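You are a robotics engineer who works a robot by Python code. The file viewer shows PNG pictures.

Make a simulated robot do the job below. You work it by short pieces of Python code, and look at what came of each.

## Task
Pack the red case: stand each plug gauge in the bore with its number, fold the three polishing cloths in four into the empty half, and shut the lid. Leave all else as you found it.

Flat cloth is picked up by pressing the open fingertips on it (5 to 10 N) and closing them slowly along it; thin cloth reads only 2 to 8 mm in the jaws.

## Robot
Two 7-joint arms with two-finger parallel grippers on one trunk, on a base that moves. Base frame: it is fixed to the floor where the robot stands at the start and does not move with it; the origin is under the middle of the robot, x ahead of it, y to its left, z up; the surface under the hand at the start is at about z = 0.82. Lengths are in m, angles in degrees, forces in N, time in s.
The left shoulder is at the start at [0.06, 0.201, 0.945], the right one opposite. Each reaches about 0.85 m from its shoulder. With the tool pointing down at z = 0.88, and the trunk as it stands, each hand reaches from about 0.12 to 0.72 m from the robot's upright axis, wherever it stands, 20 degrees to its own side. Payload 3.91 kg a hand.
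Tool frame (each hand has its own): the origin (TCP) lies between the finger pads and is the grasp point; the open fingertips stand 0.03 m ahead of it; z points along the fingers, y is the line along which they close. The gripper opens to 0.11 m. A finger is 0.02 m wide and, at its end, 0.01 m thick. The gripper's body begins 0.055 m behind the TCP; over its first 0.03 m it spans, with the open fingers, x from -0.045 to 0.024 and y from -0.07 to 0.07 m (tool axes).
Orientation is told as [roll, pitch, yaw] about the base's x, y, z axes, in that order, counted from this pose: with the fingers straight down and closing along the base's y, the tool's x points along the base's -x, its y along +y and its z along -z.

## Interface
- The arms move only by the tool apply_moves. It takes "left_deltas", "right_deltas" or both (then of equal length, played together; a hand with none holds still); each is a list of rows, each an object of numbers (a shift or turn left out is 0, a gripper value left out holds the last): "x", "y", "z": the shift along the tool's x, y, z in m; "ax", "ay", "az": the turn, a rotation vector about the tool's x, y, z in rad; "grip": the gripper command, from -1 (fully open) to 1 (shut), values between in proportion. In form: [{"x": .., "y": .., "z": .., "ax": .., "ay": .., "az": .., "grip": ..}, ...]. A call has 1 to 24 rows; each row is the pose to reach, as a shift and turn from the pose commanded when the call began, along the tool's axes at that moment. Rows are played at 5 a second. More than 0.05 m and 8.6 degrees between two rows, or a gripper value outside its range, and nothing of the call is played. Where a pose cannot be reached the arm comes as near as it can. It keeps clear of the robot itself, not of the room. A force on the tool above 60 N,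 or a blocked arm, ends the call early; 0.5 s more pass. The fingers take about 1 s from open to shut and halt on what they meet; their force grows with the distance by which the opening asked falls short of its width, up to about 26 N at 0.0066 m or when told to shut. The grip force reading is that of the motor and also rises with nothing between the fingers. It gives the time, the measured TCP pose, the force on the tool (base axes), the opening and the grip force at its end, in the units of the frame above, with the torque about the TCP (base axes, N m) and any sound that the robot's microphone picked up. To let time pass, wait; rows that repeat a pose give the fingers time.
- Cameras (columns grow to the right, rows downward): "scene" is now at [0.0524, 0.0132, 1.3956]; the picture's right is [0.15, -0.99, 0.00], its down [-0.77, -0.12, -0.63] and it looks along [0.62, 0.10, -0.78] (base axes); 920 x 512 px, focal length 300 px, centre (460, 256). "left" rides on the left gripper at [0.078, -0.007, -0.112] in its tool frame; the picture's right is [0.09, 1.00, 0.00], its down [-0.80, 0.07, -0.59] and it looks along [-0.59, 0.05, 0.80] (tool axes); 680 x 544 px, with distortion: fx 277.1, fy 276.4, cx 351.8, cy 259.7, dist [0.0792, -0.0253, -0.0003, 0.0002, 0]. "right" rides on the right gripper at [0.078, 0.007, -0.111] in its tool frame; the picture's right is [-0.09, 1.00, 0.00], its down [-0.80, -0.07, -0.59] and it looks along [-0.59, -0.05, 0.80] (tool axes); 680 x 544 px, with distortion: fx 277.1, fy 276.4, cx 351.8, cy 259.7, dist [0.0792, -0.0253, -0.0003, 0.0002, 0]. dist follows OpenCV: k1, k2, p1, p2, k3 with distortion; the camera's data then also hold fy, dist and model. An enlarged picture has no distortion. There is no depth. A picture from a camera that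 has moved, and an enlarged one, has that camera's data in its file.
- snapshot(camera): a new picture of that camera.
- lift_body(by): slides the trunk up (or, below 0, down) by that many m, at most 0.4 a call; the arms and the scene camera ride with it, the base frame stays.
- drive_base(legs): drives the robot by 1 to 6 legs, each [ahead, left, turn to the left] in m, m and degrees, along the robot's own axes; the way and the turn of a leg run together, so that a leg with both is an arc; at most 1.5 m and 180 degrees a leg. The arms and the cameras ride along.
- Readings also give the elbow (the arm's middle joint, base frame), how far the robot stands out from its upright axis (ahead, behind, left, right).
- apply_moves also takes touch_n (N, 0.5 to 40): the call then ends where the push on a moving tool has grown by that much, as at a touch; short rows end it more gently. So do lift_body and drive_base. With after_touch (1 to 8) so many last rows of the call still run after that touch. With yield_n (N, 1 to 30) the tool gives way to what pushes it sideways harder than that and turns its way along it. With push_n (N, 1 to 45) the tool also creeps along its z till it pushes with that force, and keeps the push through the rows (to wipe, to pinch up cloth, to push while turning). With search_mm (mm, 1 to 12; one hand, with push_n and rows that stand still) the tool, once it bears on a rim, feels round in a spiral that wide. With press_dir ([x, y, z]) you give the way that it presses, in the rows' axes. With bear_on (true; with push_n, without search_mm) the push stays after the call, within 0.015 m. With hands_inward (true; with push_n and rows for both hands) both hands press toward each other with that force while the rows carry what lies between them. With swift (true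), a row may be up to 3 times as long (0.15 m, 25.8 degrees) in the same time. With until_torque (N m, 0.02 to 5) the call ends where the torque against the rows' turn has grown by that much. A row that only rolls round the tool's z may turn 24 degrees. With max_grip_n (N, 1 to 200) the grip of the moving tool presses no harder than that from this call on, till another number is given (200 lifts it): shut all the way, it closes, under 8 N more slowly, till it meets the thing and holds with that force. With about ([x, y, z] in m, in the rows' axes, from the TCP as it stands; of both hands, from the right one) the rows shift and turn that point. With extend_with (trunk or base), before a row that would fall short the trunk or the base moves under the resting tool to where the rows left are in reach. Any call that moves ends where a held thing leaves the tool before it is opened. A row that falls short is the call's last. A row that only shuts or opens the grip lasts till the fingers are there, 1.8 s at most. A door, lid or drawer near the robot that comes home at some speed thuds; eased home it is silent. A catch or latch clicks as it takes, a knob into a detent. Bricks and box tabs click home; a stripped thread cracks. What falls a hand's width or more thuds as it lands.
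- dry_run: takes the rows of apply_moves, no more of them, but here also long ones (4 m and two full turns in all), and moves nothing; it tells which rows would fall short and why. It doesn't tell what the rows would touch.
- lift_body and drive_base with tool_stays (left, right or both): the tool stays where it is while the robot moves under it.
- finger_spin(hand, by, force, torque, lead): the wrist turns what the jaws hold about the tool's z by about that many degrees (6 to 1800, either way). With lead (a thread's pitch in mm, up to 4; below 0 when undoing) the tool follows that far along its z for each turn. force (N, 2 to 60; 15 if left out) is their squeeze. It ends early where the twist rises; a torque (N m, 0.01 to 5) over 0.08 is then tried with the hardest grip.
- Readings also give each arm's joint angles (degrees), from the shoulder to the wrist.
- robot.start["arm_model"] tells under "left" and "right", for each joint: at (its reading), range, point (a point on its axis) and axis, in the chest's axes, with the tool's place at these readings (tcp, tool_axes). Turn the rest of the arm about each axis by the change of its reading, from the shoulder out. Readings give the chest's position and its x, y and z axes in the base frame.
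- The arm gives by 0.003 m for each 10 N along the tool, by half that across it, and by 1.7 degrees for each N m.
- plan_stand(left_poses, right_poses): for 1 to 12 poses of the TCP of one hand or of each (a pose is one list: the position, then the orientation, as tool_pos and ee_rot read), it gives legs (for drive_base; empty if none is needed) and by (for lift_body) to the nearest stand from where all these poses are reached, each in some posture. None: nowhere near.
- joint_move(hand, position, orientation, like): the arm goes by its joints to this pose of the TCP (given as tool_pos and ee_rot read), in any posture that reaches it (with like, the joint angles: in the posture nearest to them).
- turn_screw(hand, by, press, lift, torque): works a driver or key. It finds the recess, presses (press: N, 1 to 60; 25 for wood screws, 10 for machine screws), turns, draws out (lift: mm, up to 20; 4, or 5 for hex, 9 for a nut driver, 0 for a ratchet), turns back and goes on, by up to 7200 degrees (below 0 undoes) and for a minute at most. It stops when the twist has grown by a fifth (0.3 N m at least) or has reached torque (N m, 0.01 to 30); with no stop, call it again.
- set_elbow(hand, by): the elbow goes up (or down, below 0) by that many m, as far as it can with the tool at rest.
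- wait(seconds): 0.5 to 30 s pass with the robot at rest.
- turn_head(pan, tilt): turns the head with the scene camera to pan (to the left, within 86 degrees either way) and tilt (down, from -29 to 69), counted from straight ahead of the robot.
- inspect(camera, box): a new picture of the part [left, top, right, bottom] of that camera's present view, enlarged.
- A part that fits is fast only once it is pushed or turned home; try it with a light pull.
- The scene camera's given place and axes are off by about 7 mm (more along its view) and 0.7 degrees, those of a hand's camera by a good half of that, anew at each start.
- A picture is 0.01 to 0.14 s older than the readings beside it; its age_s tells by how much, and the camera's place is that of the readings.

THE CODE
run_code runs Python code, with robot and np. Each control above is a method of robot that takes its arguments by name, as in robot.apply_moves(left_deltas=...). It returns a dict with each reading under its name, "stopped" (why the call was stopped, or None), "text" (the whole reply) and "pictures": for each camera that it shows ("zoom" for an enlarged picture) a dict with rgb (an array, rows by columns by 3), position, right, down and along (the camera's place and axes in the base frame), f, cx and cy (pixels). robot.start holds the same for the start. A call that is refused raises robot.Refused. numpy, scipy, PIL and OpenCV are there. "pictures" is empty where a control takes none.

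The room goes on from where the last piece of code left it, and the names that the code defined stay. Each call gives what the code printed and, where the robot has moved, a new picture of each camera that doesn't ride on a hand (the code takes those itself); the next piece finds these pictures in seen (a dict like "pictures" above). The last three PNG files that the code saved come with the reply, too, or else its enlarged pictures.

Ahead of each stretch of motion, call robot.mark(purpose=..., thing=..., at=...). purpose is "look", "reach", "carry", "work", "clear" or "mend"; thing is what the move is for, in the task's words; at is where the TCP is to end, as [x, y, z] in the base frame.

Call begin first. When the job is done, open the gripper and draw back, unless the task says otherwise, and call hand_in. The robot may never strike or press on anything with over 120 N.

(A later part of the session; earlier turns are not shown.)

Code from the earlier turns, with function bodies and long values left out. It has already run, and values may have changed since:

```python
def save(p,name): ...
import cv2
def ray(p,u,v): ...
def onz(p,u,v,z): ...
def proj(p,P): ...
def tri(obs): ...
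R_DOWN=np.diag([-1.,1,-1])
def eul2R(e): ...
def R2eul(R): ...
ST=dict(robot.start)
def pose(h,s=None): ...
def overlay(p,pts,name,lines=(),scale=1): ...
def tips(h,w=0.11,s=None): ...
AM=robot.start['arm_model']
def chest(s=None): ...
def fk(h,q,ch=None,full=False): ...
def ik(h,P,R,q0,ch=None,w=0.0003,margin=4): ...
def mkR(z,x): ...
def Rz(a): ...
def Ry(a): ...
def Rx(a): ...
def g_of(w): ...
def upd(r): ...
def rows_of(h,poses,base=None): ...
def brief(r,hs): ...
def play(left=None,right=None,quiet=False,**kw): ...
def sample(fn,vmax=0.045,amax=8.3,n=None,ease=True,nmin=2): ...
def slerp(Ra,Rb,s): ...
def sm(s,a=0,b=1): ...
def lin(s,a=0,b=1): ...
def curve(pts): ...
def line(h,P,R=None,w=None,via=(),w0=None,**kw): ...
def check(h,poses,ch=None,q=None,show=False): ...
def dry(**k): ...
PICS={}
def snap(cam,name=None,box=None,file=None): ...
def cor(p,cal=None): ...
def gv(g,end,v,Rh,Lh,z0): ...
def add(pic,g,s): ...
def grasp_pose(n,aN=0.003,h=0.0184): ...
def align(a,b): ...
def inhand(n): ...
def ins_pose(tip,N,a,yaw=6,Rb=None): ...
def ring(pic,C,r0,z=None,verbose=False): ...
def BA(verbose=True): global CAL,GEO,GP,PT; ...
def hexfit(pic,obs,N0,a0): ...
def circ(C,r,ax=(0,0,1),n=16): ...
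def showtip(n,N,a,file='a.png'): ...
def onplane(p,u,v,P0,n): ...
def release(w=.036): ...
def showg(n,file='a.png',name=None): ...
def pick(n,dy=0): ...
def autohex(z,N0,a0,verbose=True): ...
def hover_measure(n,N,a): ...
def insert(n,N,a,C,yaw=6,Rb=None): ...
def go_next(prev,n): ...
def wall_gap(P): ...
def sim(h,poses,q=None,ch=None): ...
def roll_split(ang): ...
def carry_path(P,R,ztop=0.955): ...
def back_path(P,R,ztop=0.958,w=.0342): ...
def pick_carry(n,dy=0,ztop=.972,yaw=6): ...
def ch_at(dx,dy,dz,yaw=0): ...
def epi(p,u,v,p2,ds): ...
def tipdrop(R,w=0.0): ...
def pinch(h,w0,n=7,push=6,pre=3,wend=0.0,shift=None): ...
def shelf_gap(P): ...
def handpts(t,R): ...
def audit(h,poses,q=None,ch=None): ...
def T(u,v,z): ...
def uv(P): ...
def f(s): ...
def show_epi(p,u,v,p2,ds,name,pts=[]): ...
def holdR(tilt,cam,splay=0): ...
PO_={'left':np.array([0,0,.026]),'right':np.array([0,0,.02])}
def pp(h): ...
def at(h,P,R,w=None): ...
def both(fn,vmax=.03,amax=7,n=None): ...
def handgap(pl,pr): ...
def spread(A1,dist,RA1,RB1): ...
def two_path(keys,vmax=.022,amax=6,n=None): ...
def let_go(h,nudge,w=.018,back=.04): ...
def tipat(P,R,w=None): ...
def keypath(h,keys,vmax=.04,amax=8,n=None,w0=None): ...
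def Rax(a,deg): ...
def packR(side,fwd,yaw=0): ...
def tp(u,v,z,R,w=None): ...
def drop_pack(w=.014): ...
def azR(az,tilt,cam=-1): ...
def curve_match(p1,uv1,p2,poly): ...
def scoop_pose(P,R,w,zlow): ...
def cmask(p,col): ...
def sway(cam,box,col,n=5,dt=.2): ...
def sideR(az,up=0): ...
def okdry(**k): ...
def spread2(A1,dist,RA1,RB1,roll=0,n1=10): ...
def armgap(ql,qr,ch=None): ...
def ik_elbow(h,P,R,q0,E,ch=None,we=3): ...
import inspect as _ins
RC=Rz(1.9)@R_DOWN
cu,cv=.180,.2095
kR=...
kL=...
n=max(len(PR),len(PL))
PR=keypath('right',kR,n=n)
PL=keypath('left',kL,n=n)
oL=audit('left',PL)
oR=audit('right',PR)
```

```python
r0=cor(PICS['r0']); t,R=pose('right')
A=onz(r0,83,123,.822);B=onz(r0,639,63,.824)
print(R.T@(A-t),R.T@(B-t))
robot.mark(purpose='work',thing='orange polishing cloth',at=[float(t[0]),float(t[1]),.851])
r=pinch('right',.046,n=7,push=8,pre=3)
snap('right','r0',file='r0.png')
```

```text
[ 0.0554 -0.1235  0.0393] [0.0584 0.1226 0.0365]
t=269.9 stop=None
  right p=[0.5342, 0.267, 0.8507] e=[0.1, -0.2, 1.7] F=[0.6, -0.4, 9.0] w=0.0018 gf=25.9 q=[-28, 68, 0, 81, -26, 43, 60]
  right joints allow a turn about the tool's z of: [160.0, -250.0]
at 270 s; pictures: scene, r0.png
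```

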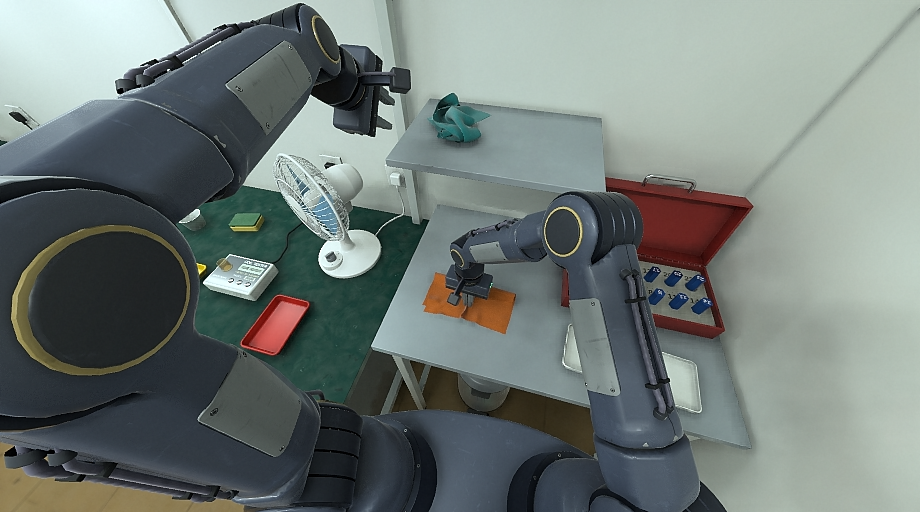

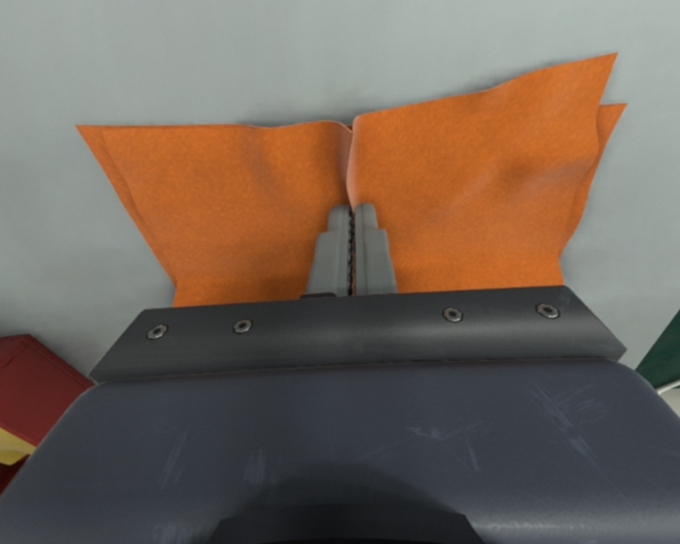

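```python
snap('right','r1',[270,80,440,220],file='r1.png'); snap('scene','z0',[410,260,530,340],file='z0.png')
ims=[cv2.resize(np.array(PICS[k]['rgb']),(680,544) if k[0]!='Z' else (978,544)) for k in ['Rc1','zrc1','Rc2','Zc2']]
from PIL import Image
a=np.hstack(ims[:2]); b=np.hstack(ims[2:]); W=max(a.shape[1],b.shape[1])
pad=lambda x:np.pad(x,((0,0),(0,W-x.shape[1]),(0,0)))
Image.fromarray(np.vstack([pad(a),pad(b)])).save('cmp.png')
```

```text
at 270 s; pictures: r1.png, z0.png, cmp.png
```

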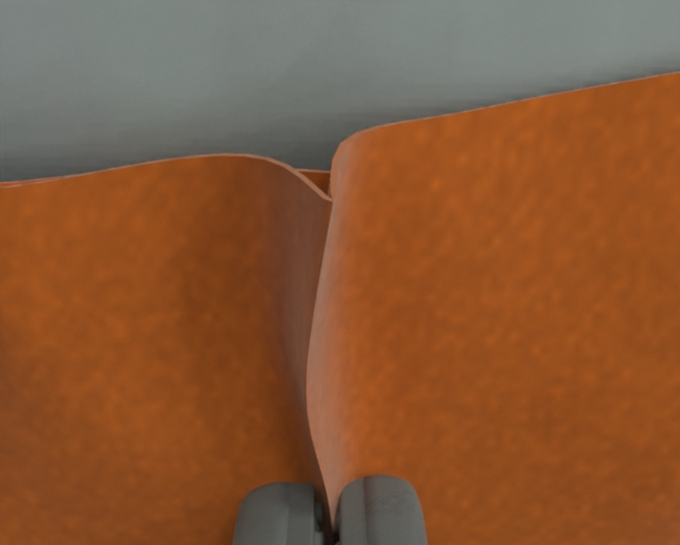

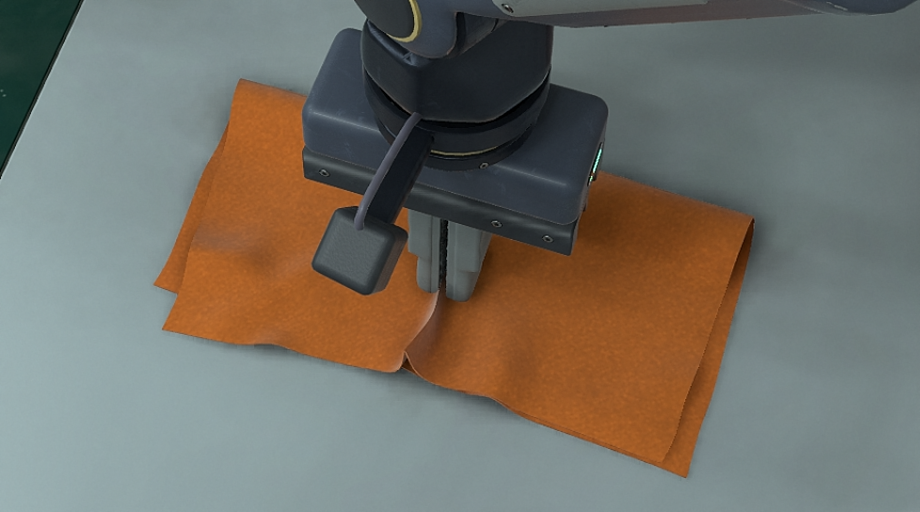

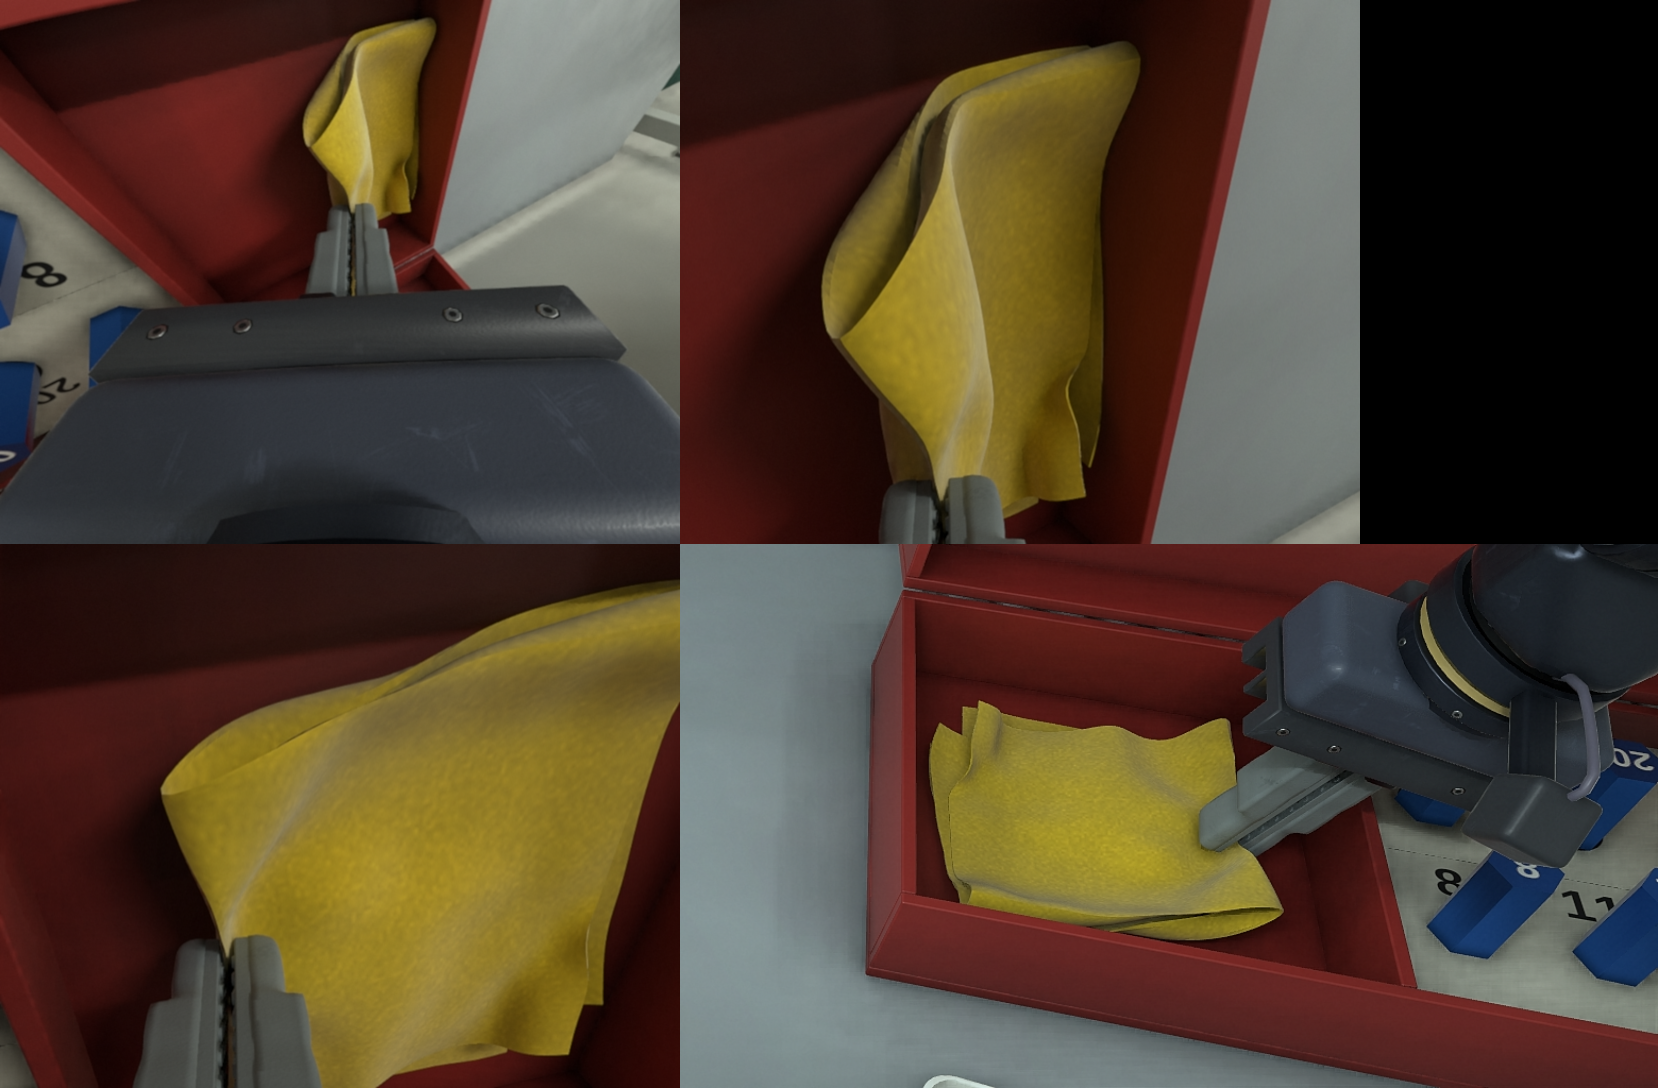

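```python
def mont(keys,file,h=400,cols=3):
    ims=[np.array(PICS[k]['rgb']) for k in keys]; ims=[cv2.resize(i,(int(i.shape[1]*h/i.shape[0]),h)) for i in ims]
    rows=[np.hstack(ims[i:i+cols]) for i in range(0,len(ims),cols)]; W=max(r.shape[1] for r in rows)
    Image.fromarray(np.vstack([np.pad(r,((0,0),(0,W-r.shape[1]),(0,0))) for r in rows])).save(file)
mont(['Rs10','Zs11','Rs11','Zs12','Rs12','Ls12','zls12','zrs12'],'cmp.png')
```

```text
at 270 s; pictures: cmp.png
```

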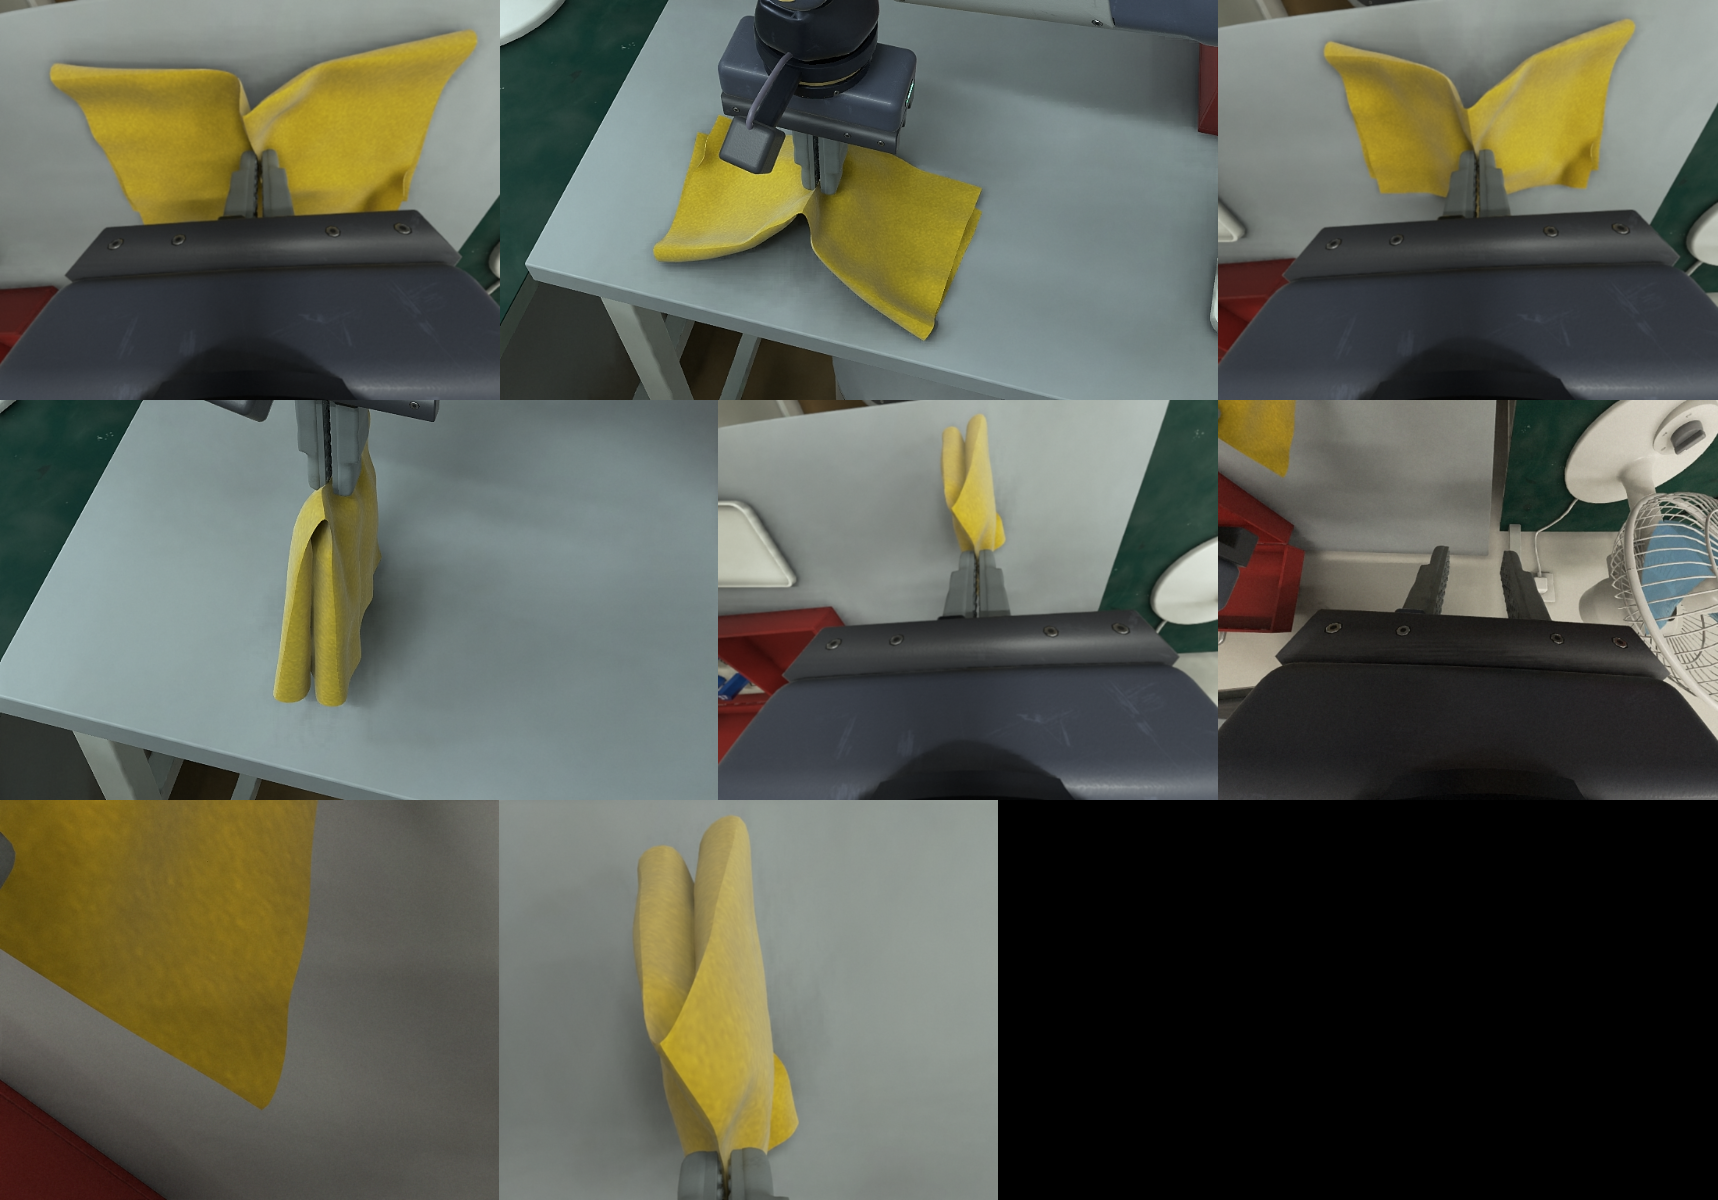

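```python
r0=cor(PICS['r0']); t,R=pose('right')
for nm,px,z in [('lowR',(76,125),.821),('upR',(101,126),.823),('upL',(616,53),.824),('lowL',(627,103),.821)]:
    print(nm,R.T@(onz(r0,*px,z)-t))
robot.mark(purpose='work',thing='orange polishing cloth',at=[float(t[0]),float(t[1]),.985])
P=line('right',t+[0,0,.032],vmax=.012)
r=play(right=P)
snap('right','r0',file='r0.png'); snap('scene','z0',[410,250,530,340],file='z0.png'); snap('right','r1',[220,60,490,240],file='r1.png')
```

```text
lowR [ 0.056  -0.1184  0.0293]
upR [ 0.0553 -0.1063  0.0273]
upL [0.0635 0.1045 0.0267]
lowL [0.045  0.1193 0.0298]
t=271.0 stop=None
  right p=[0.5339, 0.2657, 0.8796] e=[0.0, -0.1, 1.7] F=[0.4, -0.1, -0.3] w=0.0018 gf=26.2 q=[-29, 64, 1, 82, -26, 46, 60]
  right joints allow a turn about the tool's z of: [170.0, -250.0]
at 271 s; pictures: scene, r0.png, z0.png, r1.png
```

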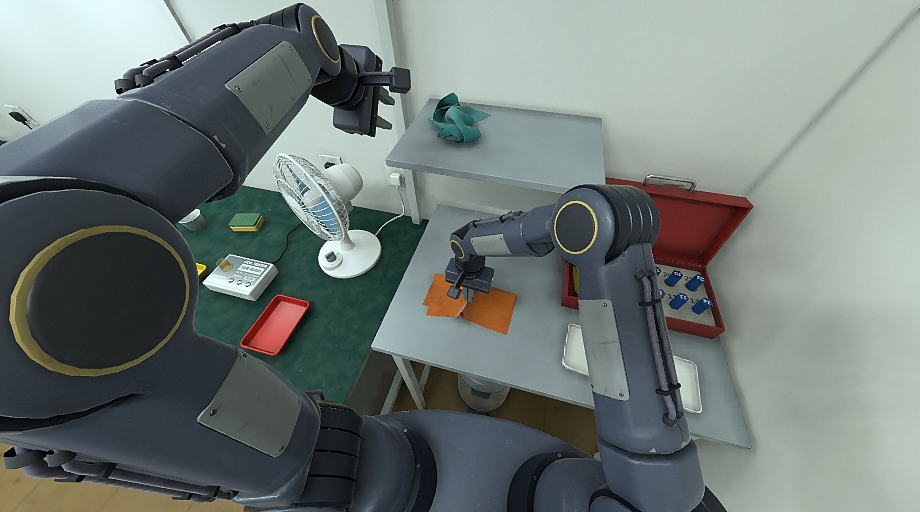

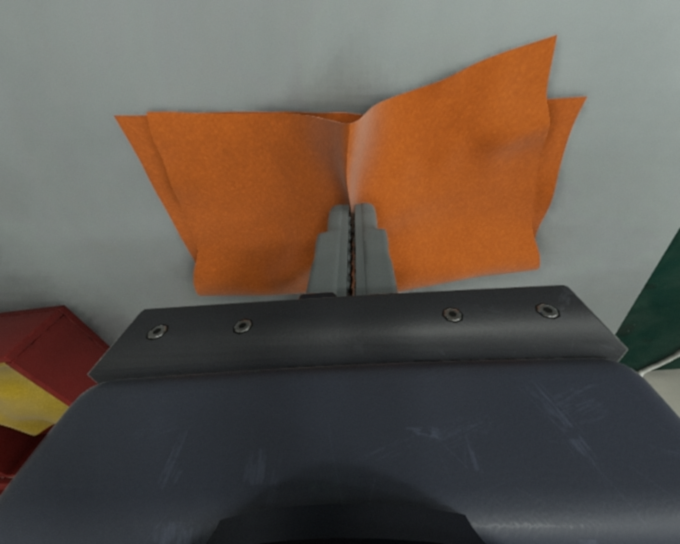

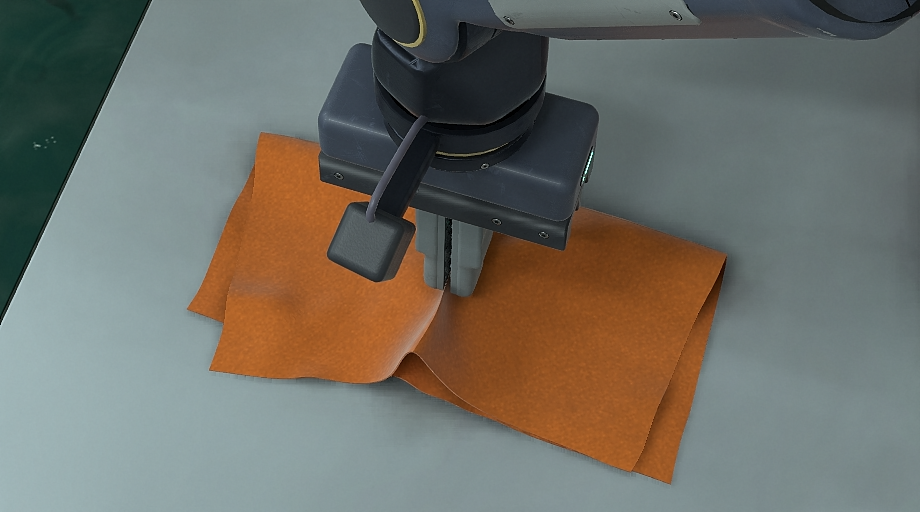

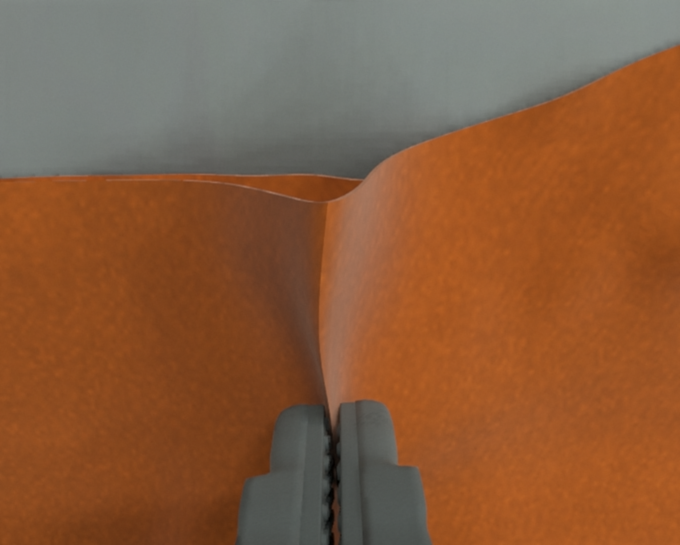

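```python
t,R=pose('right'); P0=T(cu,cv,.8497); 
robot.mark(purpose='mend',thing='orange polishing cloth',at=[float(P0[0]),float(P0[1]),.866])
rows=[(P0+[0,0,z],RC,0.0) for z in(.021,.010,.003,0)]+[(P0,RC,w) for w in(.008,.016,.024,.032,.040,.047,.047,.047)]+[(P0+[0,0,.007],RC,.047),(P0+[0,0,.016],RC,.047)]
r=play(right=rows)
snap('right','r0',file='r0.png'); snap('scene','z0',[410,250,530,340],file='z0.png')
```

```text
t=274.9 stop=None
  right p=[0.5334, 0.2668, 0.8655] e=[0.1, 0.0, 2.2] F=[0.5, -0.2, -0.3] w=0.0468 gf=0.1 q=[-29, 66, 0, 82, -26, 45, 59]
  right joints allow a turn about the tool's z of: [170.0, -250.0]
at 275 s; pictures: scene, r0.png, z0.png
```

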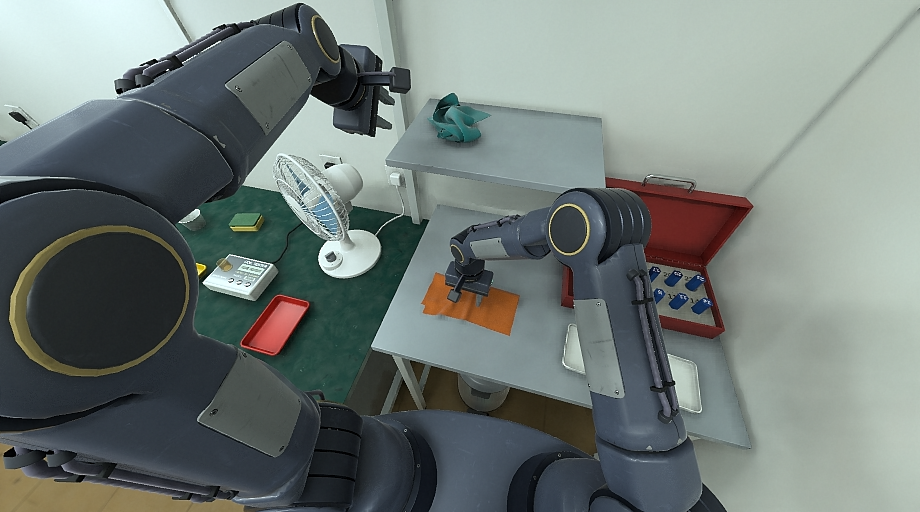

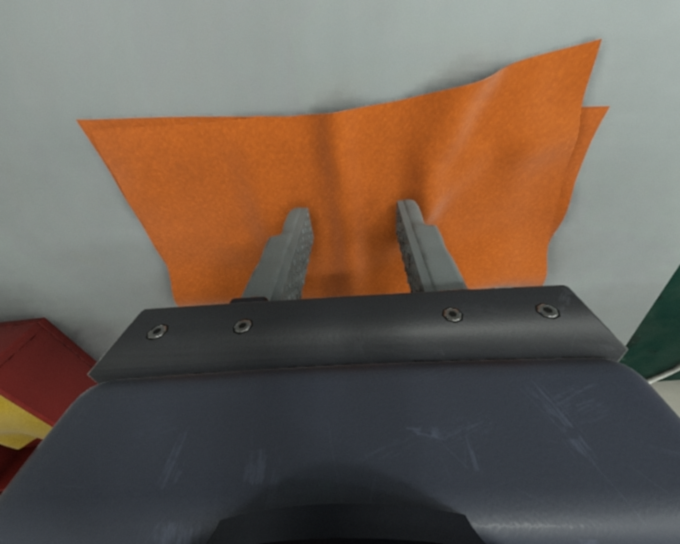

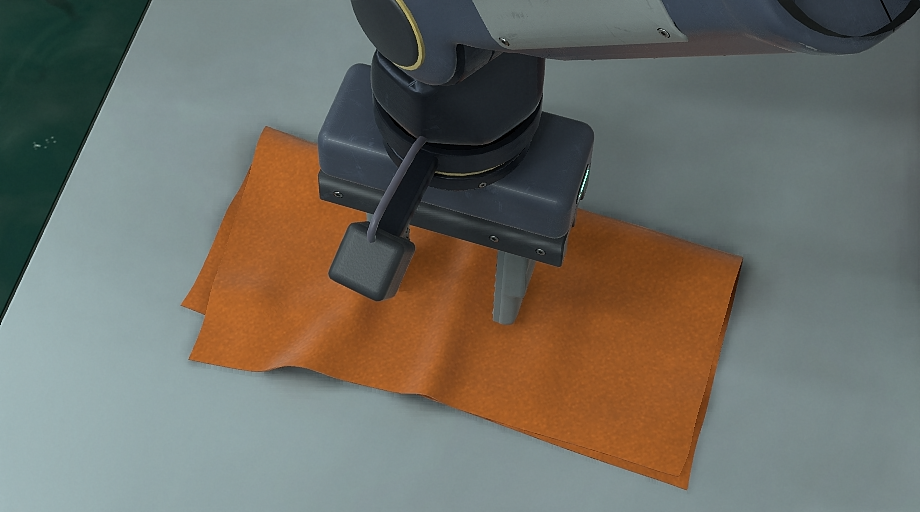

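```python
z0=cor(PICS['z0']); r0=cor(PICS['r0'])
for nm,px,z in [('FR',(742,257),.83),('NRlow',(688,490),.821),('NRup',(681,475),.823),('FL',(266,127),.83),('NLlow',(181,305),.821),('NLup',(189,360),.822)]: print(nm,uv(onz(z0,*px,z)))
for nm,px,z in [('NRlow',(77,120),.821),('edge',(122,195),.822),('edge',(162,265),.825),('NLlow',(608,106),.821),('NLup',(601,39),.822)]: print('r',nm,uv(onz(r0,*px,z)))
snap('scene','z1',[490,280,535,340],file='z1.png')
save(PICS['Zc3'],'cmp.png')
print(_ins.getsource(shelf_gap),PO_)
```

```text
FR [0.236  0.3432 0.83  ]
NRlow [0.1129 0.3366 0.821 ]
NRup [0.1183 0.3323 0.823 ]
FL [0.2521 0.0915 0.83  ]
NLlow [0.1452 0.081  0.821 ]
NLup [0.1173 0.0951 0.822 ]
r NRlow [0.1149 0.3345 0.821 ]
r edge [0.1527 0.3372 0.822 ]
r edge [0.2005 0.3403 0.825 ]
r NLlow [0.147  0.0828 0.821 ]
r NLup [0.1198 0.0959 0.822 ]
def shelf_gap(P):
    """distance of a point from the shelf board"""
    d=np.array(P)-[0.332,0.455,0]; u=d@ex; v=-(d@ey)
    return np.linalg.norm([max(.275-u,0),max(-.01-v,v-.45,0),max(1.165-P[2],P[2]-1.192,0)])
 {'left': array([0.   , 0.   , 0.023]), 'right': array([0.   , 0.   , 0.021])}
at 275 s; pictures: z1.png, cmp.png
```

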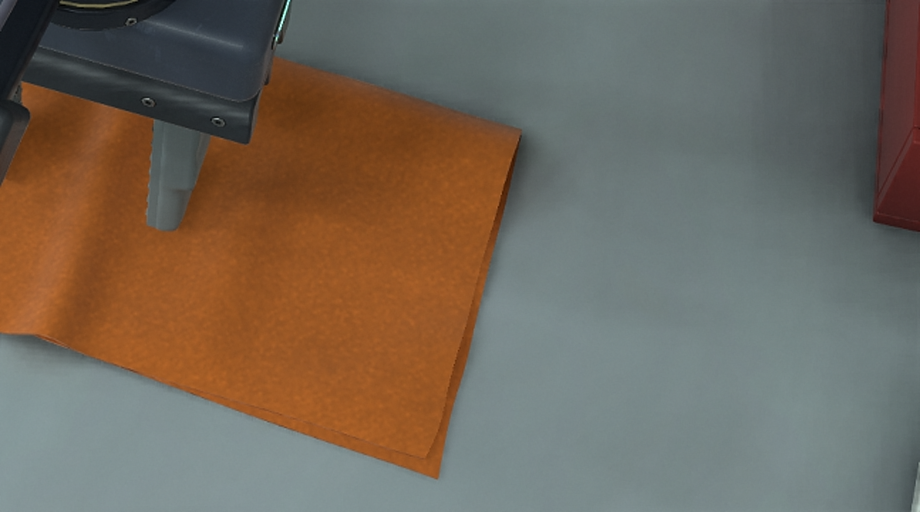

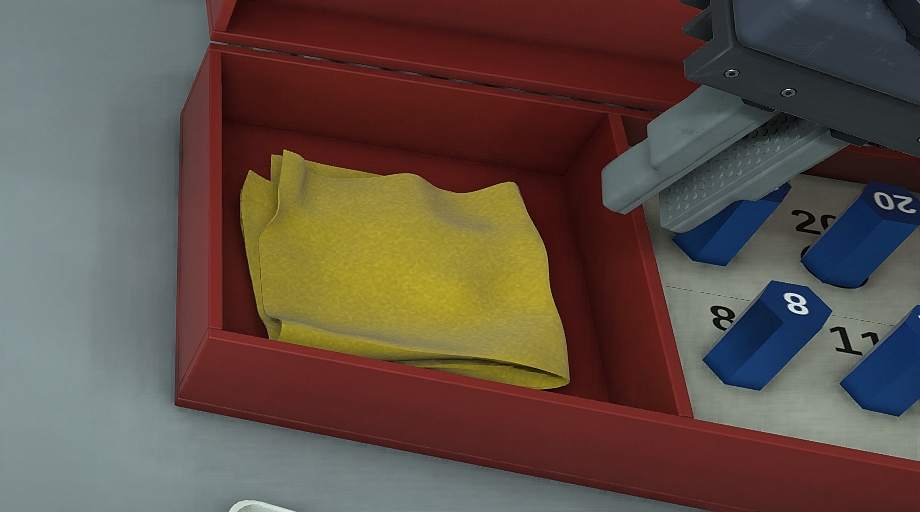

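```python
RE=Rz(2.7)@R_DOWN; yE=RE[:,1]
Pe=T(.1745,.330,.856)
robot.mark(purpose='reach',thing='orange polishing cloth',at=[float(x) for x in Pe])
P=keypath('right',[(T(.178,.25,.872),RC,.044),(T(.175,.315,.869),RE,.042),(Pe,RE,.042)],vmax=.028)
audit('right',P); r=play(right=P)
snap('right','r0',file='r0.png')
print(uv(pose('right')[0]))
```

```text
right n 6 err 0.0000 0.0 shelf arm 0.074 hand 0.179 body z 0.911 step 4 end q [-19.  57.  -3.  98. -30.  34.  52.] elbow [0.44 0.   1.32] wrist [0.54 0.15 1.06]
t=276.5 stop=None
  right p=[0.5413, 0.145, 0.8558] e=[0.2, 0.1, 2.3] F=[0.2, 0.0, -0.2] w=0.0438 gf=0.1 q=[-19, 57, -4, 99, -29, 34, 52]
  right joints allow a turn about the tool's z of: [190.0, -250.0]
[0.1746 0.3308 0.8558]
at 277 s; pictures: scene, r0.png
```

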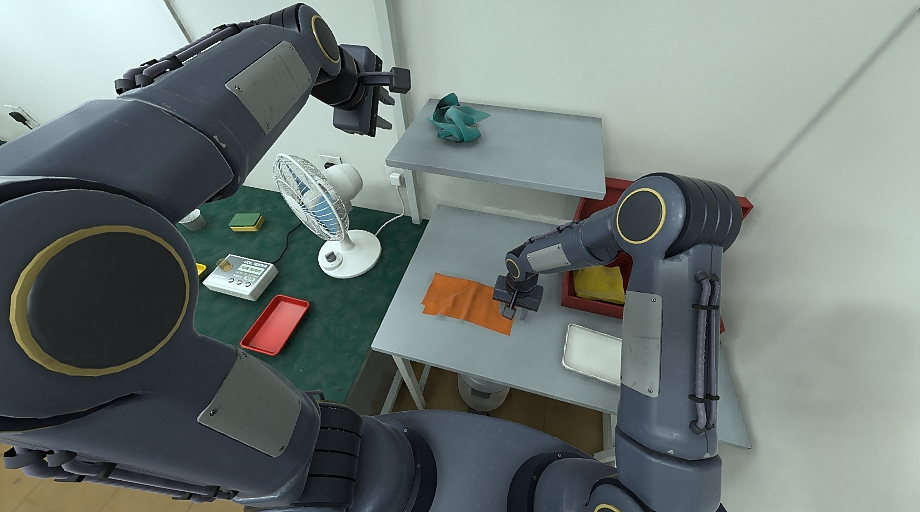

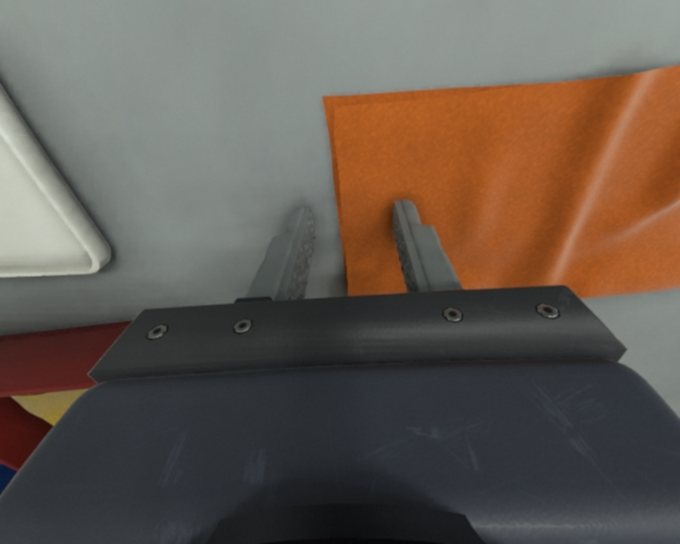

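```python
def edge_pinch(h,w0,toward,n=7,push=8,pre=3):
    """toward: unit vector from the outer to the inner (still) finger"""
    t,R=pose(h); pd=(R.T@[0,0,-1.]).tolist(); S=np.array(toward)*w0/2
    rows=[(t,R,w0)]*pre+[(t+S*max(i-0.1,0)/n,R,w0*(1-(i+1)/n)) for i in range(n)]+[(t+S*.97,R,0.0)]*2
    return play(**{h:rows},push_n=push,press_dir=pd)
robot.mark(purpose='work',thing='orange polishing cloth',at=[float(x) for x in T(.176,.31,.851)])
r=edge_pinch('right',.0435,RE[:,1],n=6)
snap('right','r0',file='r0.png'); snap('right','r1',[270,70,460,240],file='r1.png'); snap('scene','z0',[460,270,550,345],file='z0.png')
```

```text
t=279.4 stop=None
  right p=[0.5409, 0.1661, 0.8507] e=[0.0, 0.1, 2.3] F=[0.5, -2.1, 7.6] w=0.0038 gf=25.9 q=[-21, 59, -4, 96, -28, 35, 53]
  right joints allow a turn about the tool's z of: [190.0, -250.0]
at 280 s; pictures: scene, r0.png, r1.png, z0.png
```

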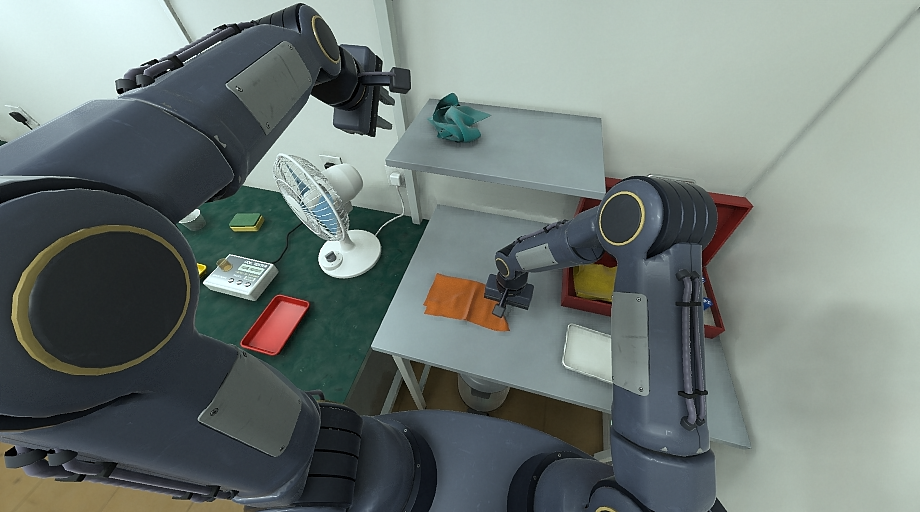

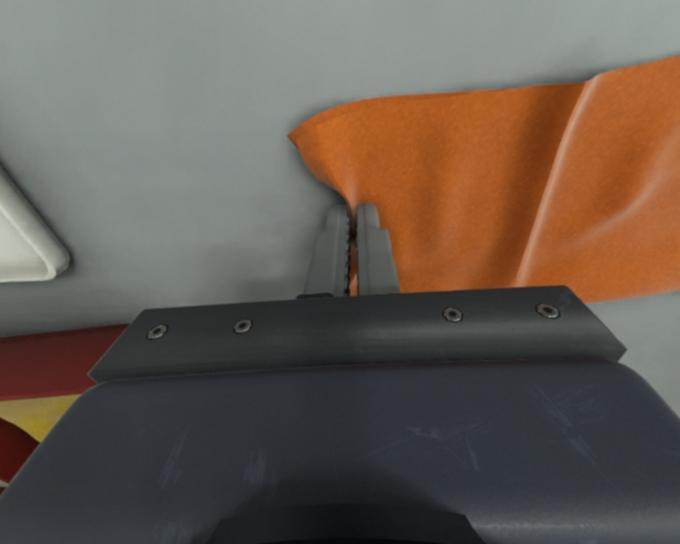

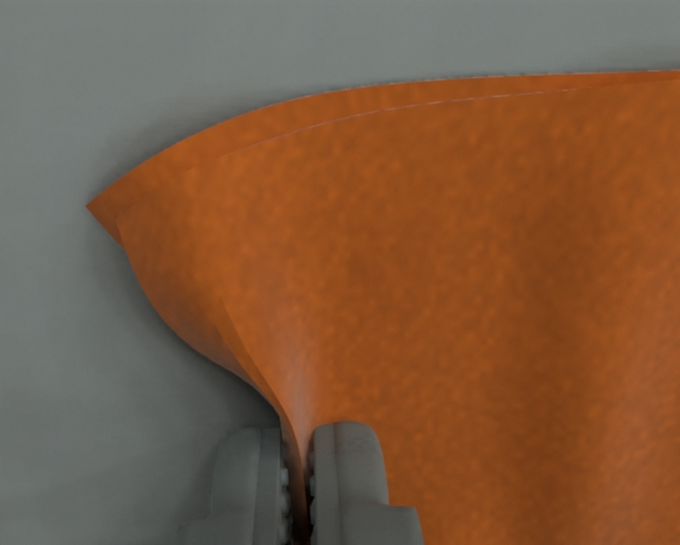

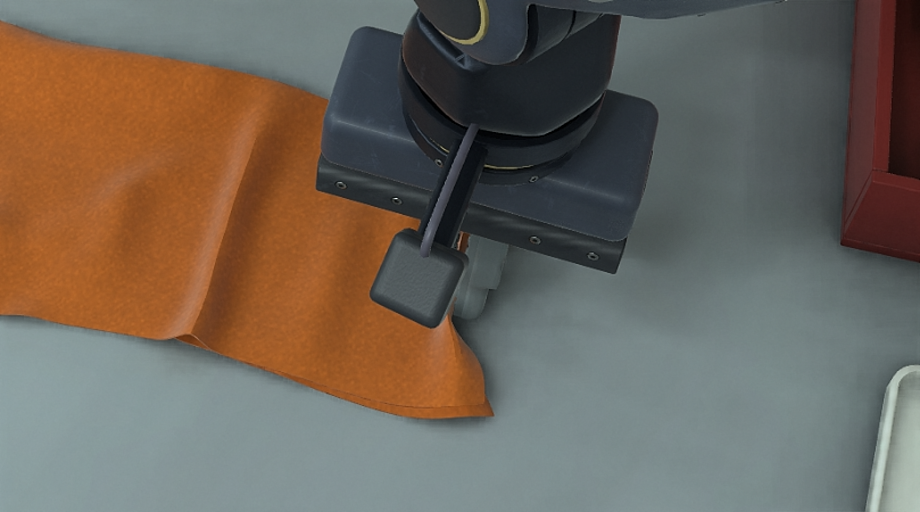

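```python
c3=cor(PICS['Zc3'])
for px,z in [((247,172),.826),((288,151),.832),((516,183),.835),((570,380),.835),((282,322),.832)]: print(uv(onz(c3,*px,z)))
print(uv(pose('right')[0]))
kC=[tp(.172,.305,.86,packR(3,0,-3)),tp(.16,.31,.95,packR(8,0,-2)),tp(.15,.34,1.05,packR(14,0)),tp(.16,.44,1.12,packR(20,0)),tp(.24,.57,1.135,packR(20,0)),tp(.325,.622,1.125,packR(20,0)),tp(.333,.626,1.10,packR(20,0))]
PC=keypath('right',kC,vmax=.028)
o=audit('right',PC)
print(min(wall_gap(x[3][3]) for x in o),min(wall_gap(x[3][5]) for x in o),min(armgap(ST['left_joint angles'],x[0]) for x in o))
for x in o[::2]: print(np.round(x[0]),np.round(x[3][3],2),np.round(x[3][5],2))
print(okdry(right=PC))
```

```text
[0.394  0.4911 0.826 ]
[0.4081 0.5095 0.832 ]
[0.4092 0.6174 0.835 ]
[0.2843 0.6262 0.835 ]
[0.2899 0.5035 0.832 ]
[0.1765 0.3098 0.8507]
right n 25 err 0.0001 0.0 shelf arm 0.058 hand 0.063 body z 0.920 step 10 end q [ 18.  44.   3.  40.  -2.  94. -11.] elbow [ 0.43 -0.18  1.32] wrist [ 0.74 -0.21  1.32]
0.2340395641451496 0.1695146594169086 0.4002147625991721
[-21.  57.  -2.  97. -28.  36.  52.] [0.43 0.01 1.32] [0.54 0.16 1.07]
[-19.  48.   1. 100. -25.  39.  49.] [ 0.41 -0.03  1.35] [0.53 0.15 1.12]
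[-18.  40.   5. 102. -22.  44.  46.] [ 0.39 -0.06  1.38] [0.53 0.13 1.18]
[-15.  32.   8. 103. -18.  49.  41.] [ 0.36 -0.09  1.4 ] [0.52 0.11 1.23]
[-11.  25.  11. 102. -13.  55.  35.] [ 0.33 -0.12  1.41] [0.52 0.08 1.27]
[ -6.  18.  11. 101.  -9.  61.  27.] [ 0.3  -0.15  1.42] [0.53 0.03 1.31]
[-1. 14. 10. 98. -4. 67. 18.] [ 0.28 -0.17  1.42] [ 0.54 -0.02  1.33]
[ 5. 12.  8. 94. -2. 72.  9.] [ 0.28 -0.18  1.42] [ 0.56 -0.07  1.35]
[ 9. 15.  6. 86. -2. 77.  2.] [ 0.29 -0.18  1.42] [ 0.59 -0.12  1.35]
[13. 20.  4. 76. -1. 82. -4.] [ 0.32 -0.18  1.4 ] [ 0.63 -0.15  1.36]
[16. 28.  3. 62. -1. 88. -7.] [ 0.36 -0.18  1.38] [ 0.67 -0.18  1.35]
[ 17.  39.   3.  44.  -2.  95. -10.] [ 0.41 -0.18  1.34] [ 0.72 -0.2   1.35]
[ 18.  44.   3.  40.  -2.  94. -11.] [ 0.43 -0.18  1.32] [ 0.74 -0.21  1.32]
True
at 280 s; pictures: scene
```

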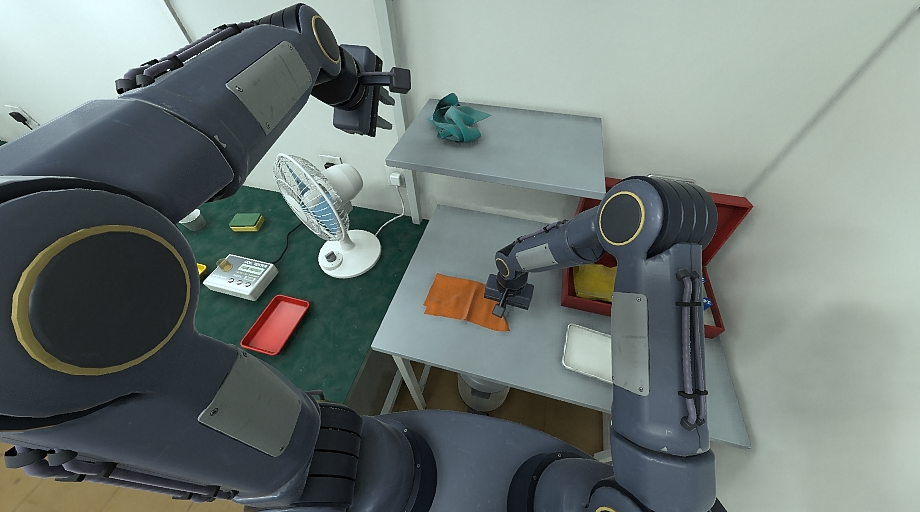

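```python
kC[-2]=tp(.33,.622,1.125,packR(20,0)); kC[-1]=tp(.338,.626,1.105,packR(20,0))
PC=keypath('right',kC,n=24)
robot.mark(purpose='carry',thing='orange polishing cloth',at=[float(x) for x in PC[-1][0]])
r=play(right=PC)
snap('right','r0',file='r0.png'); snap('scene','z0',[540,160,720,330],file='z0.png'); snap('left','l0')
```

```text
t=285.6 stop=None
  right p=[0.7361, -0.1401, 1.1306] e=[19.9, -0.1, 6.5] F=[-0.1, -0.2, -1.7] w=0.0036 gf=26.0 q=[18, 44, 2, 39, -1, 95, -11]
  right joints allow a turn about the tool's z of: [190.0, -170.0]
at 287 s; pictures: scene, r0.png, z0.png
```

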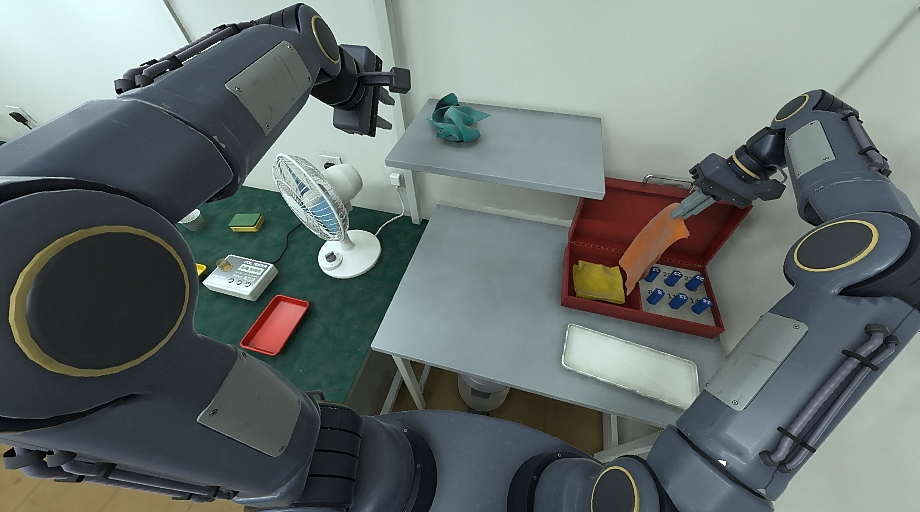

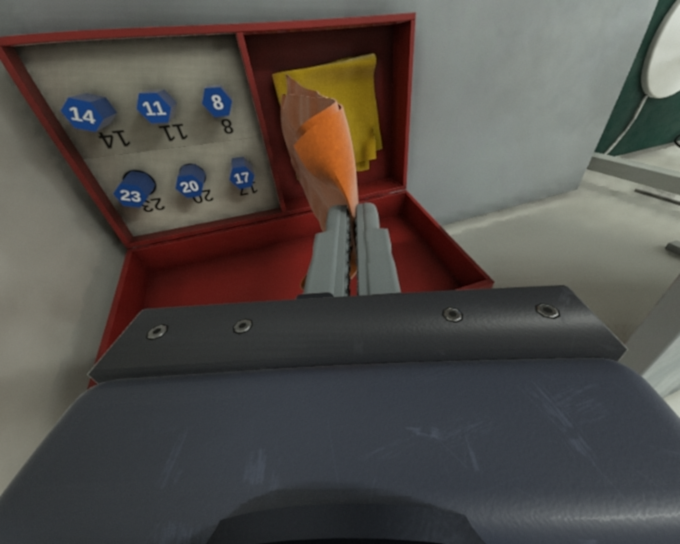

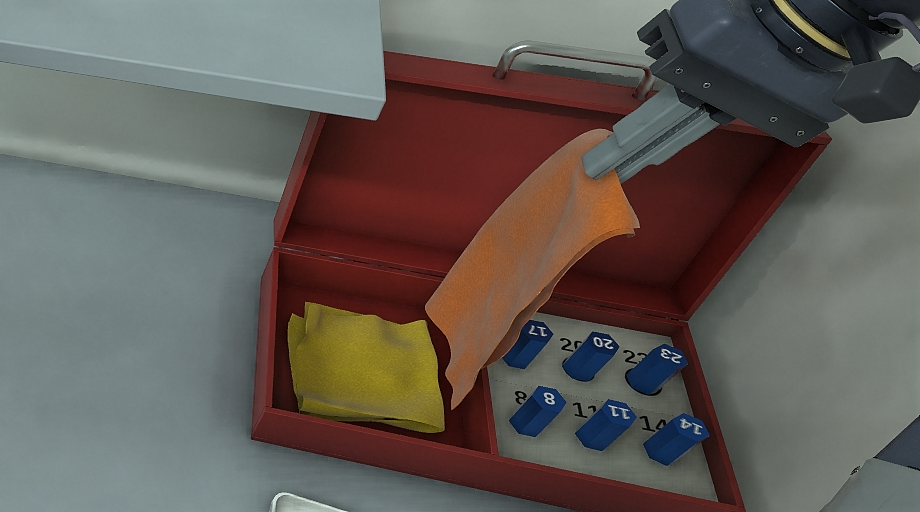

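```python
snap('right','r1',[250,40,400,240],file='r1.png'); snap('scene','z1',[600,195,700,305],file='z1.png')
```

```text
at 287 s; pictures: r1.png, z1.png
```

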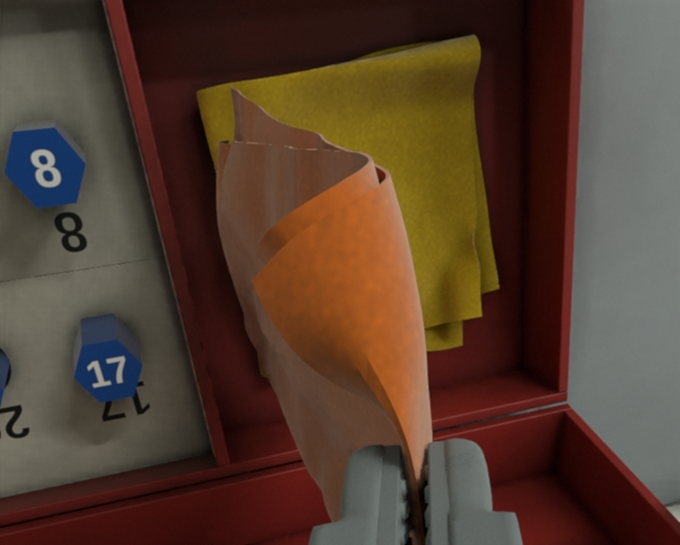

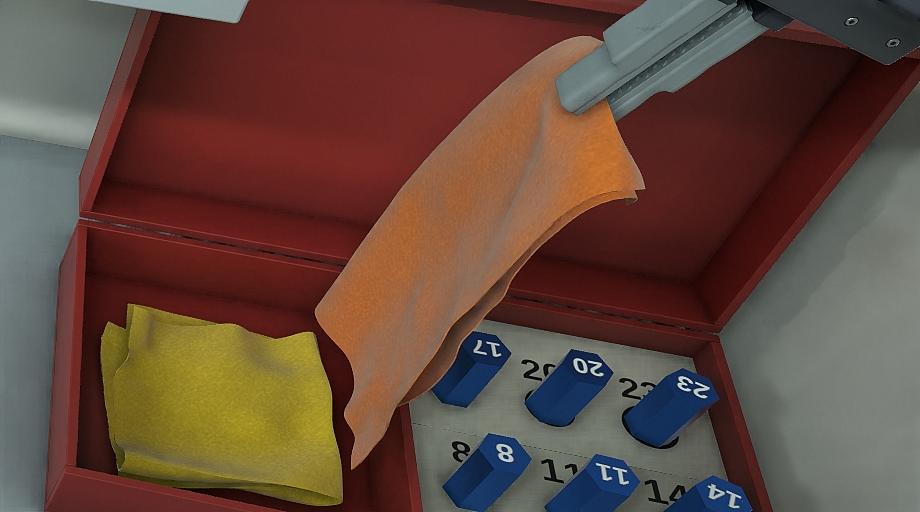

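```python
z1=cor(PICS['z1']); r1=cor(PICS['r1'])
P_,e=tri([(z1,353,469),(r1,233,88)]); print('near low',uv(P_),e)
P_,e=tri([(z1,645,188),(r1,253,287)]); print('near top A',uv(P_),e)
P_,e=tri([(z1,637,199),(r1,262,243)]); print('near top B',uv(P_),e)
for z in(.86,.87,.88): print('far low',uv(onz(z1,316,315,z)), 'low2',uv(onz(r1,220,143,z)))
for px,z in [((197,90),.836),((477,37),.832),((498,288),.826),((462,347),.83)]: print('yel',uv(onz(r1,*px,z)))
kD=[tp(.340,.628,1.075,packR(20,0)),tp(.341,.61,1.045,packR(22,0)),tp(.342,.56,1.01,packR(25,0)),tp(.342,.495,.975,packR(28,0)),tp(.342,.475,.962,packR(30,0))]
PD=keypath('right',kD,vmax=.018); o=audit('right',PD)
```

```text
near low [0.2771 0.614  0.8748] [array([-1.2, -1.3]), array([-2.1, -1.6])]
near top A [0.2966 0.6493 1.0966] [array([0.5, 0.5]), array([1.6, 1.2])]
near top B [0.2906 0.6461 1.0946] [array([0.8, 0.7]), array([2.4, 1.9])]
far low [0.3993 0.6081 0.86  ] low2 [0.2963 0.6204 0.86  ]
far low [0.3903 0.6037 0.87  ] low2 [0.2954 0.6216 0.87  ]
far low [0.3813 0.5993 0.88  ] low2 [0.2945 0.6229 0.88  ]
yel [0.2785 0.6225 0.836 ]
yel [0.2703 0.4931 0.832 ]
yel [0.3832 0.4816 0.826 ]
yel [0.4101 0.5058 0.83  ]
right n 14 err 0.0000 0.0 shelf arm 0.088 hand 0.055 body z 1.001 step 3 end q [15. 51.  6. 62.  6. 66. -8.] elbow [ 0.46 -0.16  1.29] wrist [ 0.74 -0.1   1.17]
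at 287 s; pictures: none, as the robot has not moved
```

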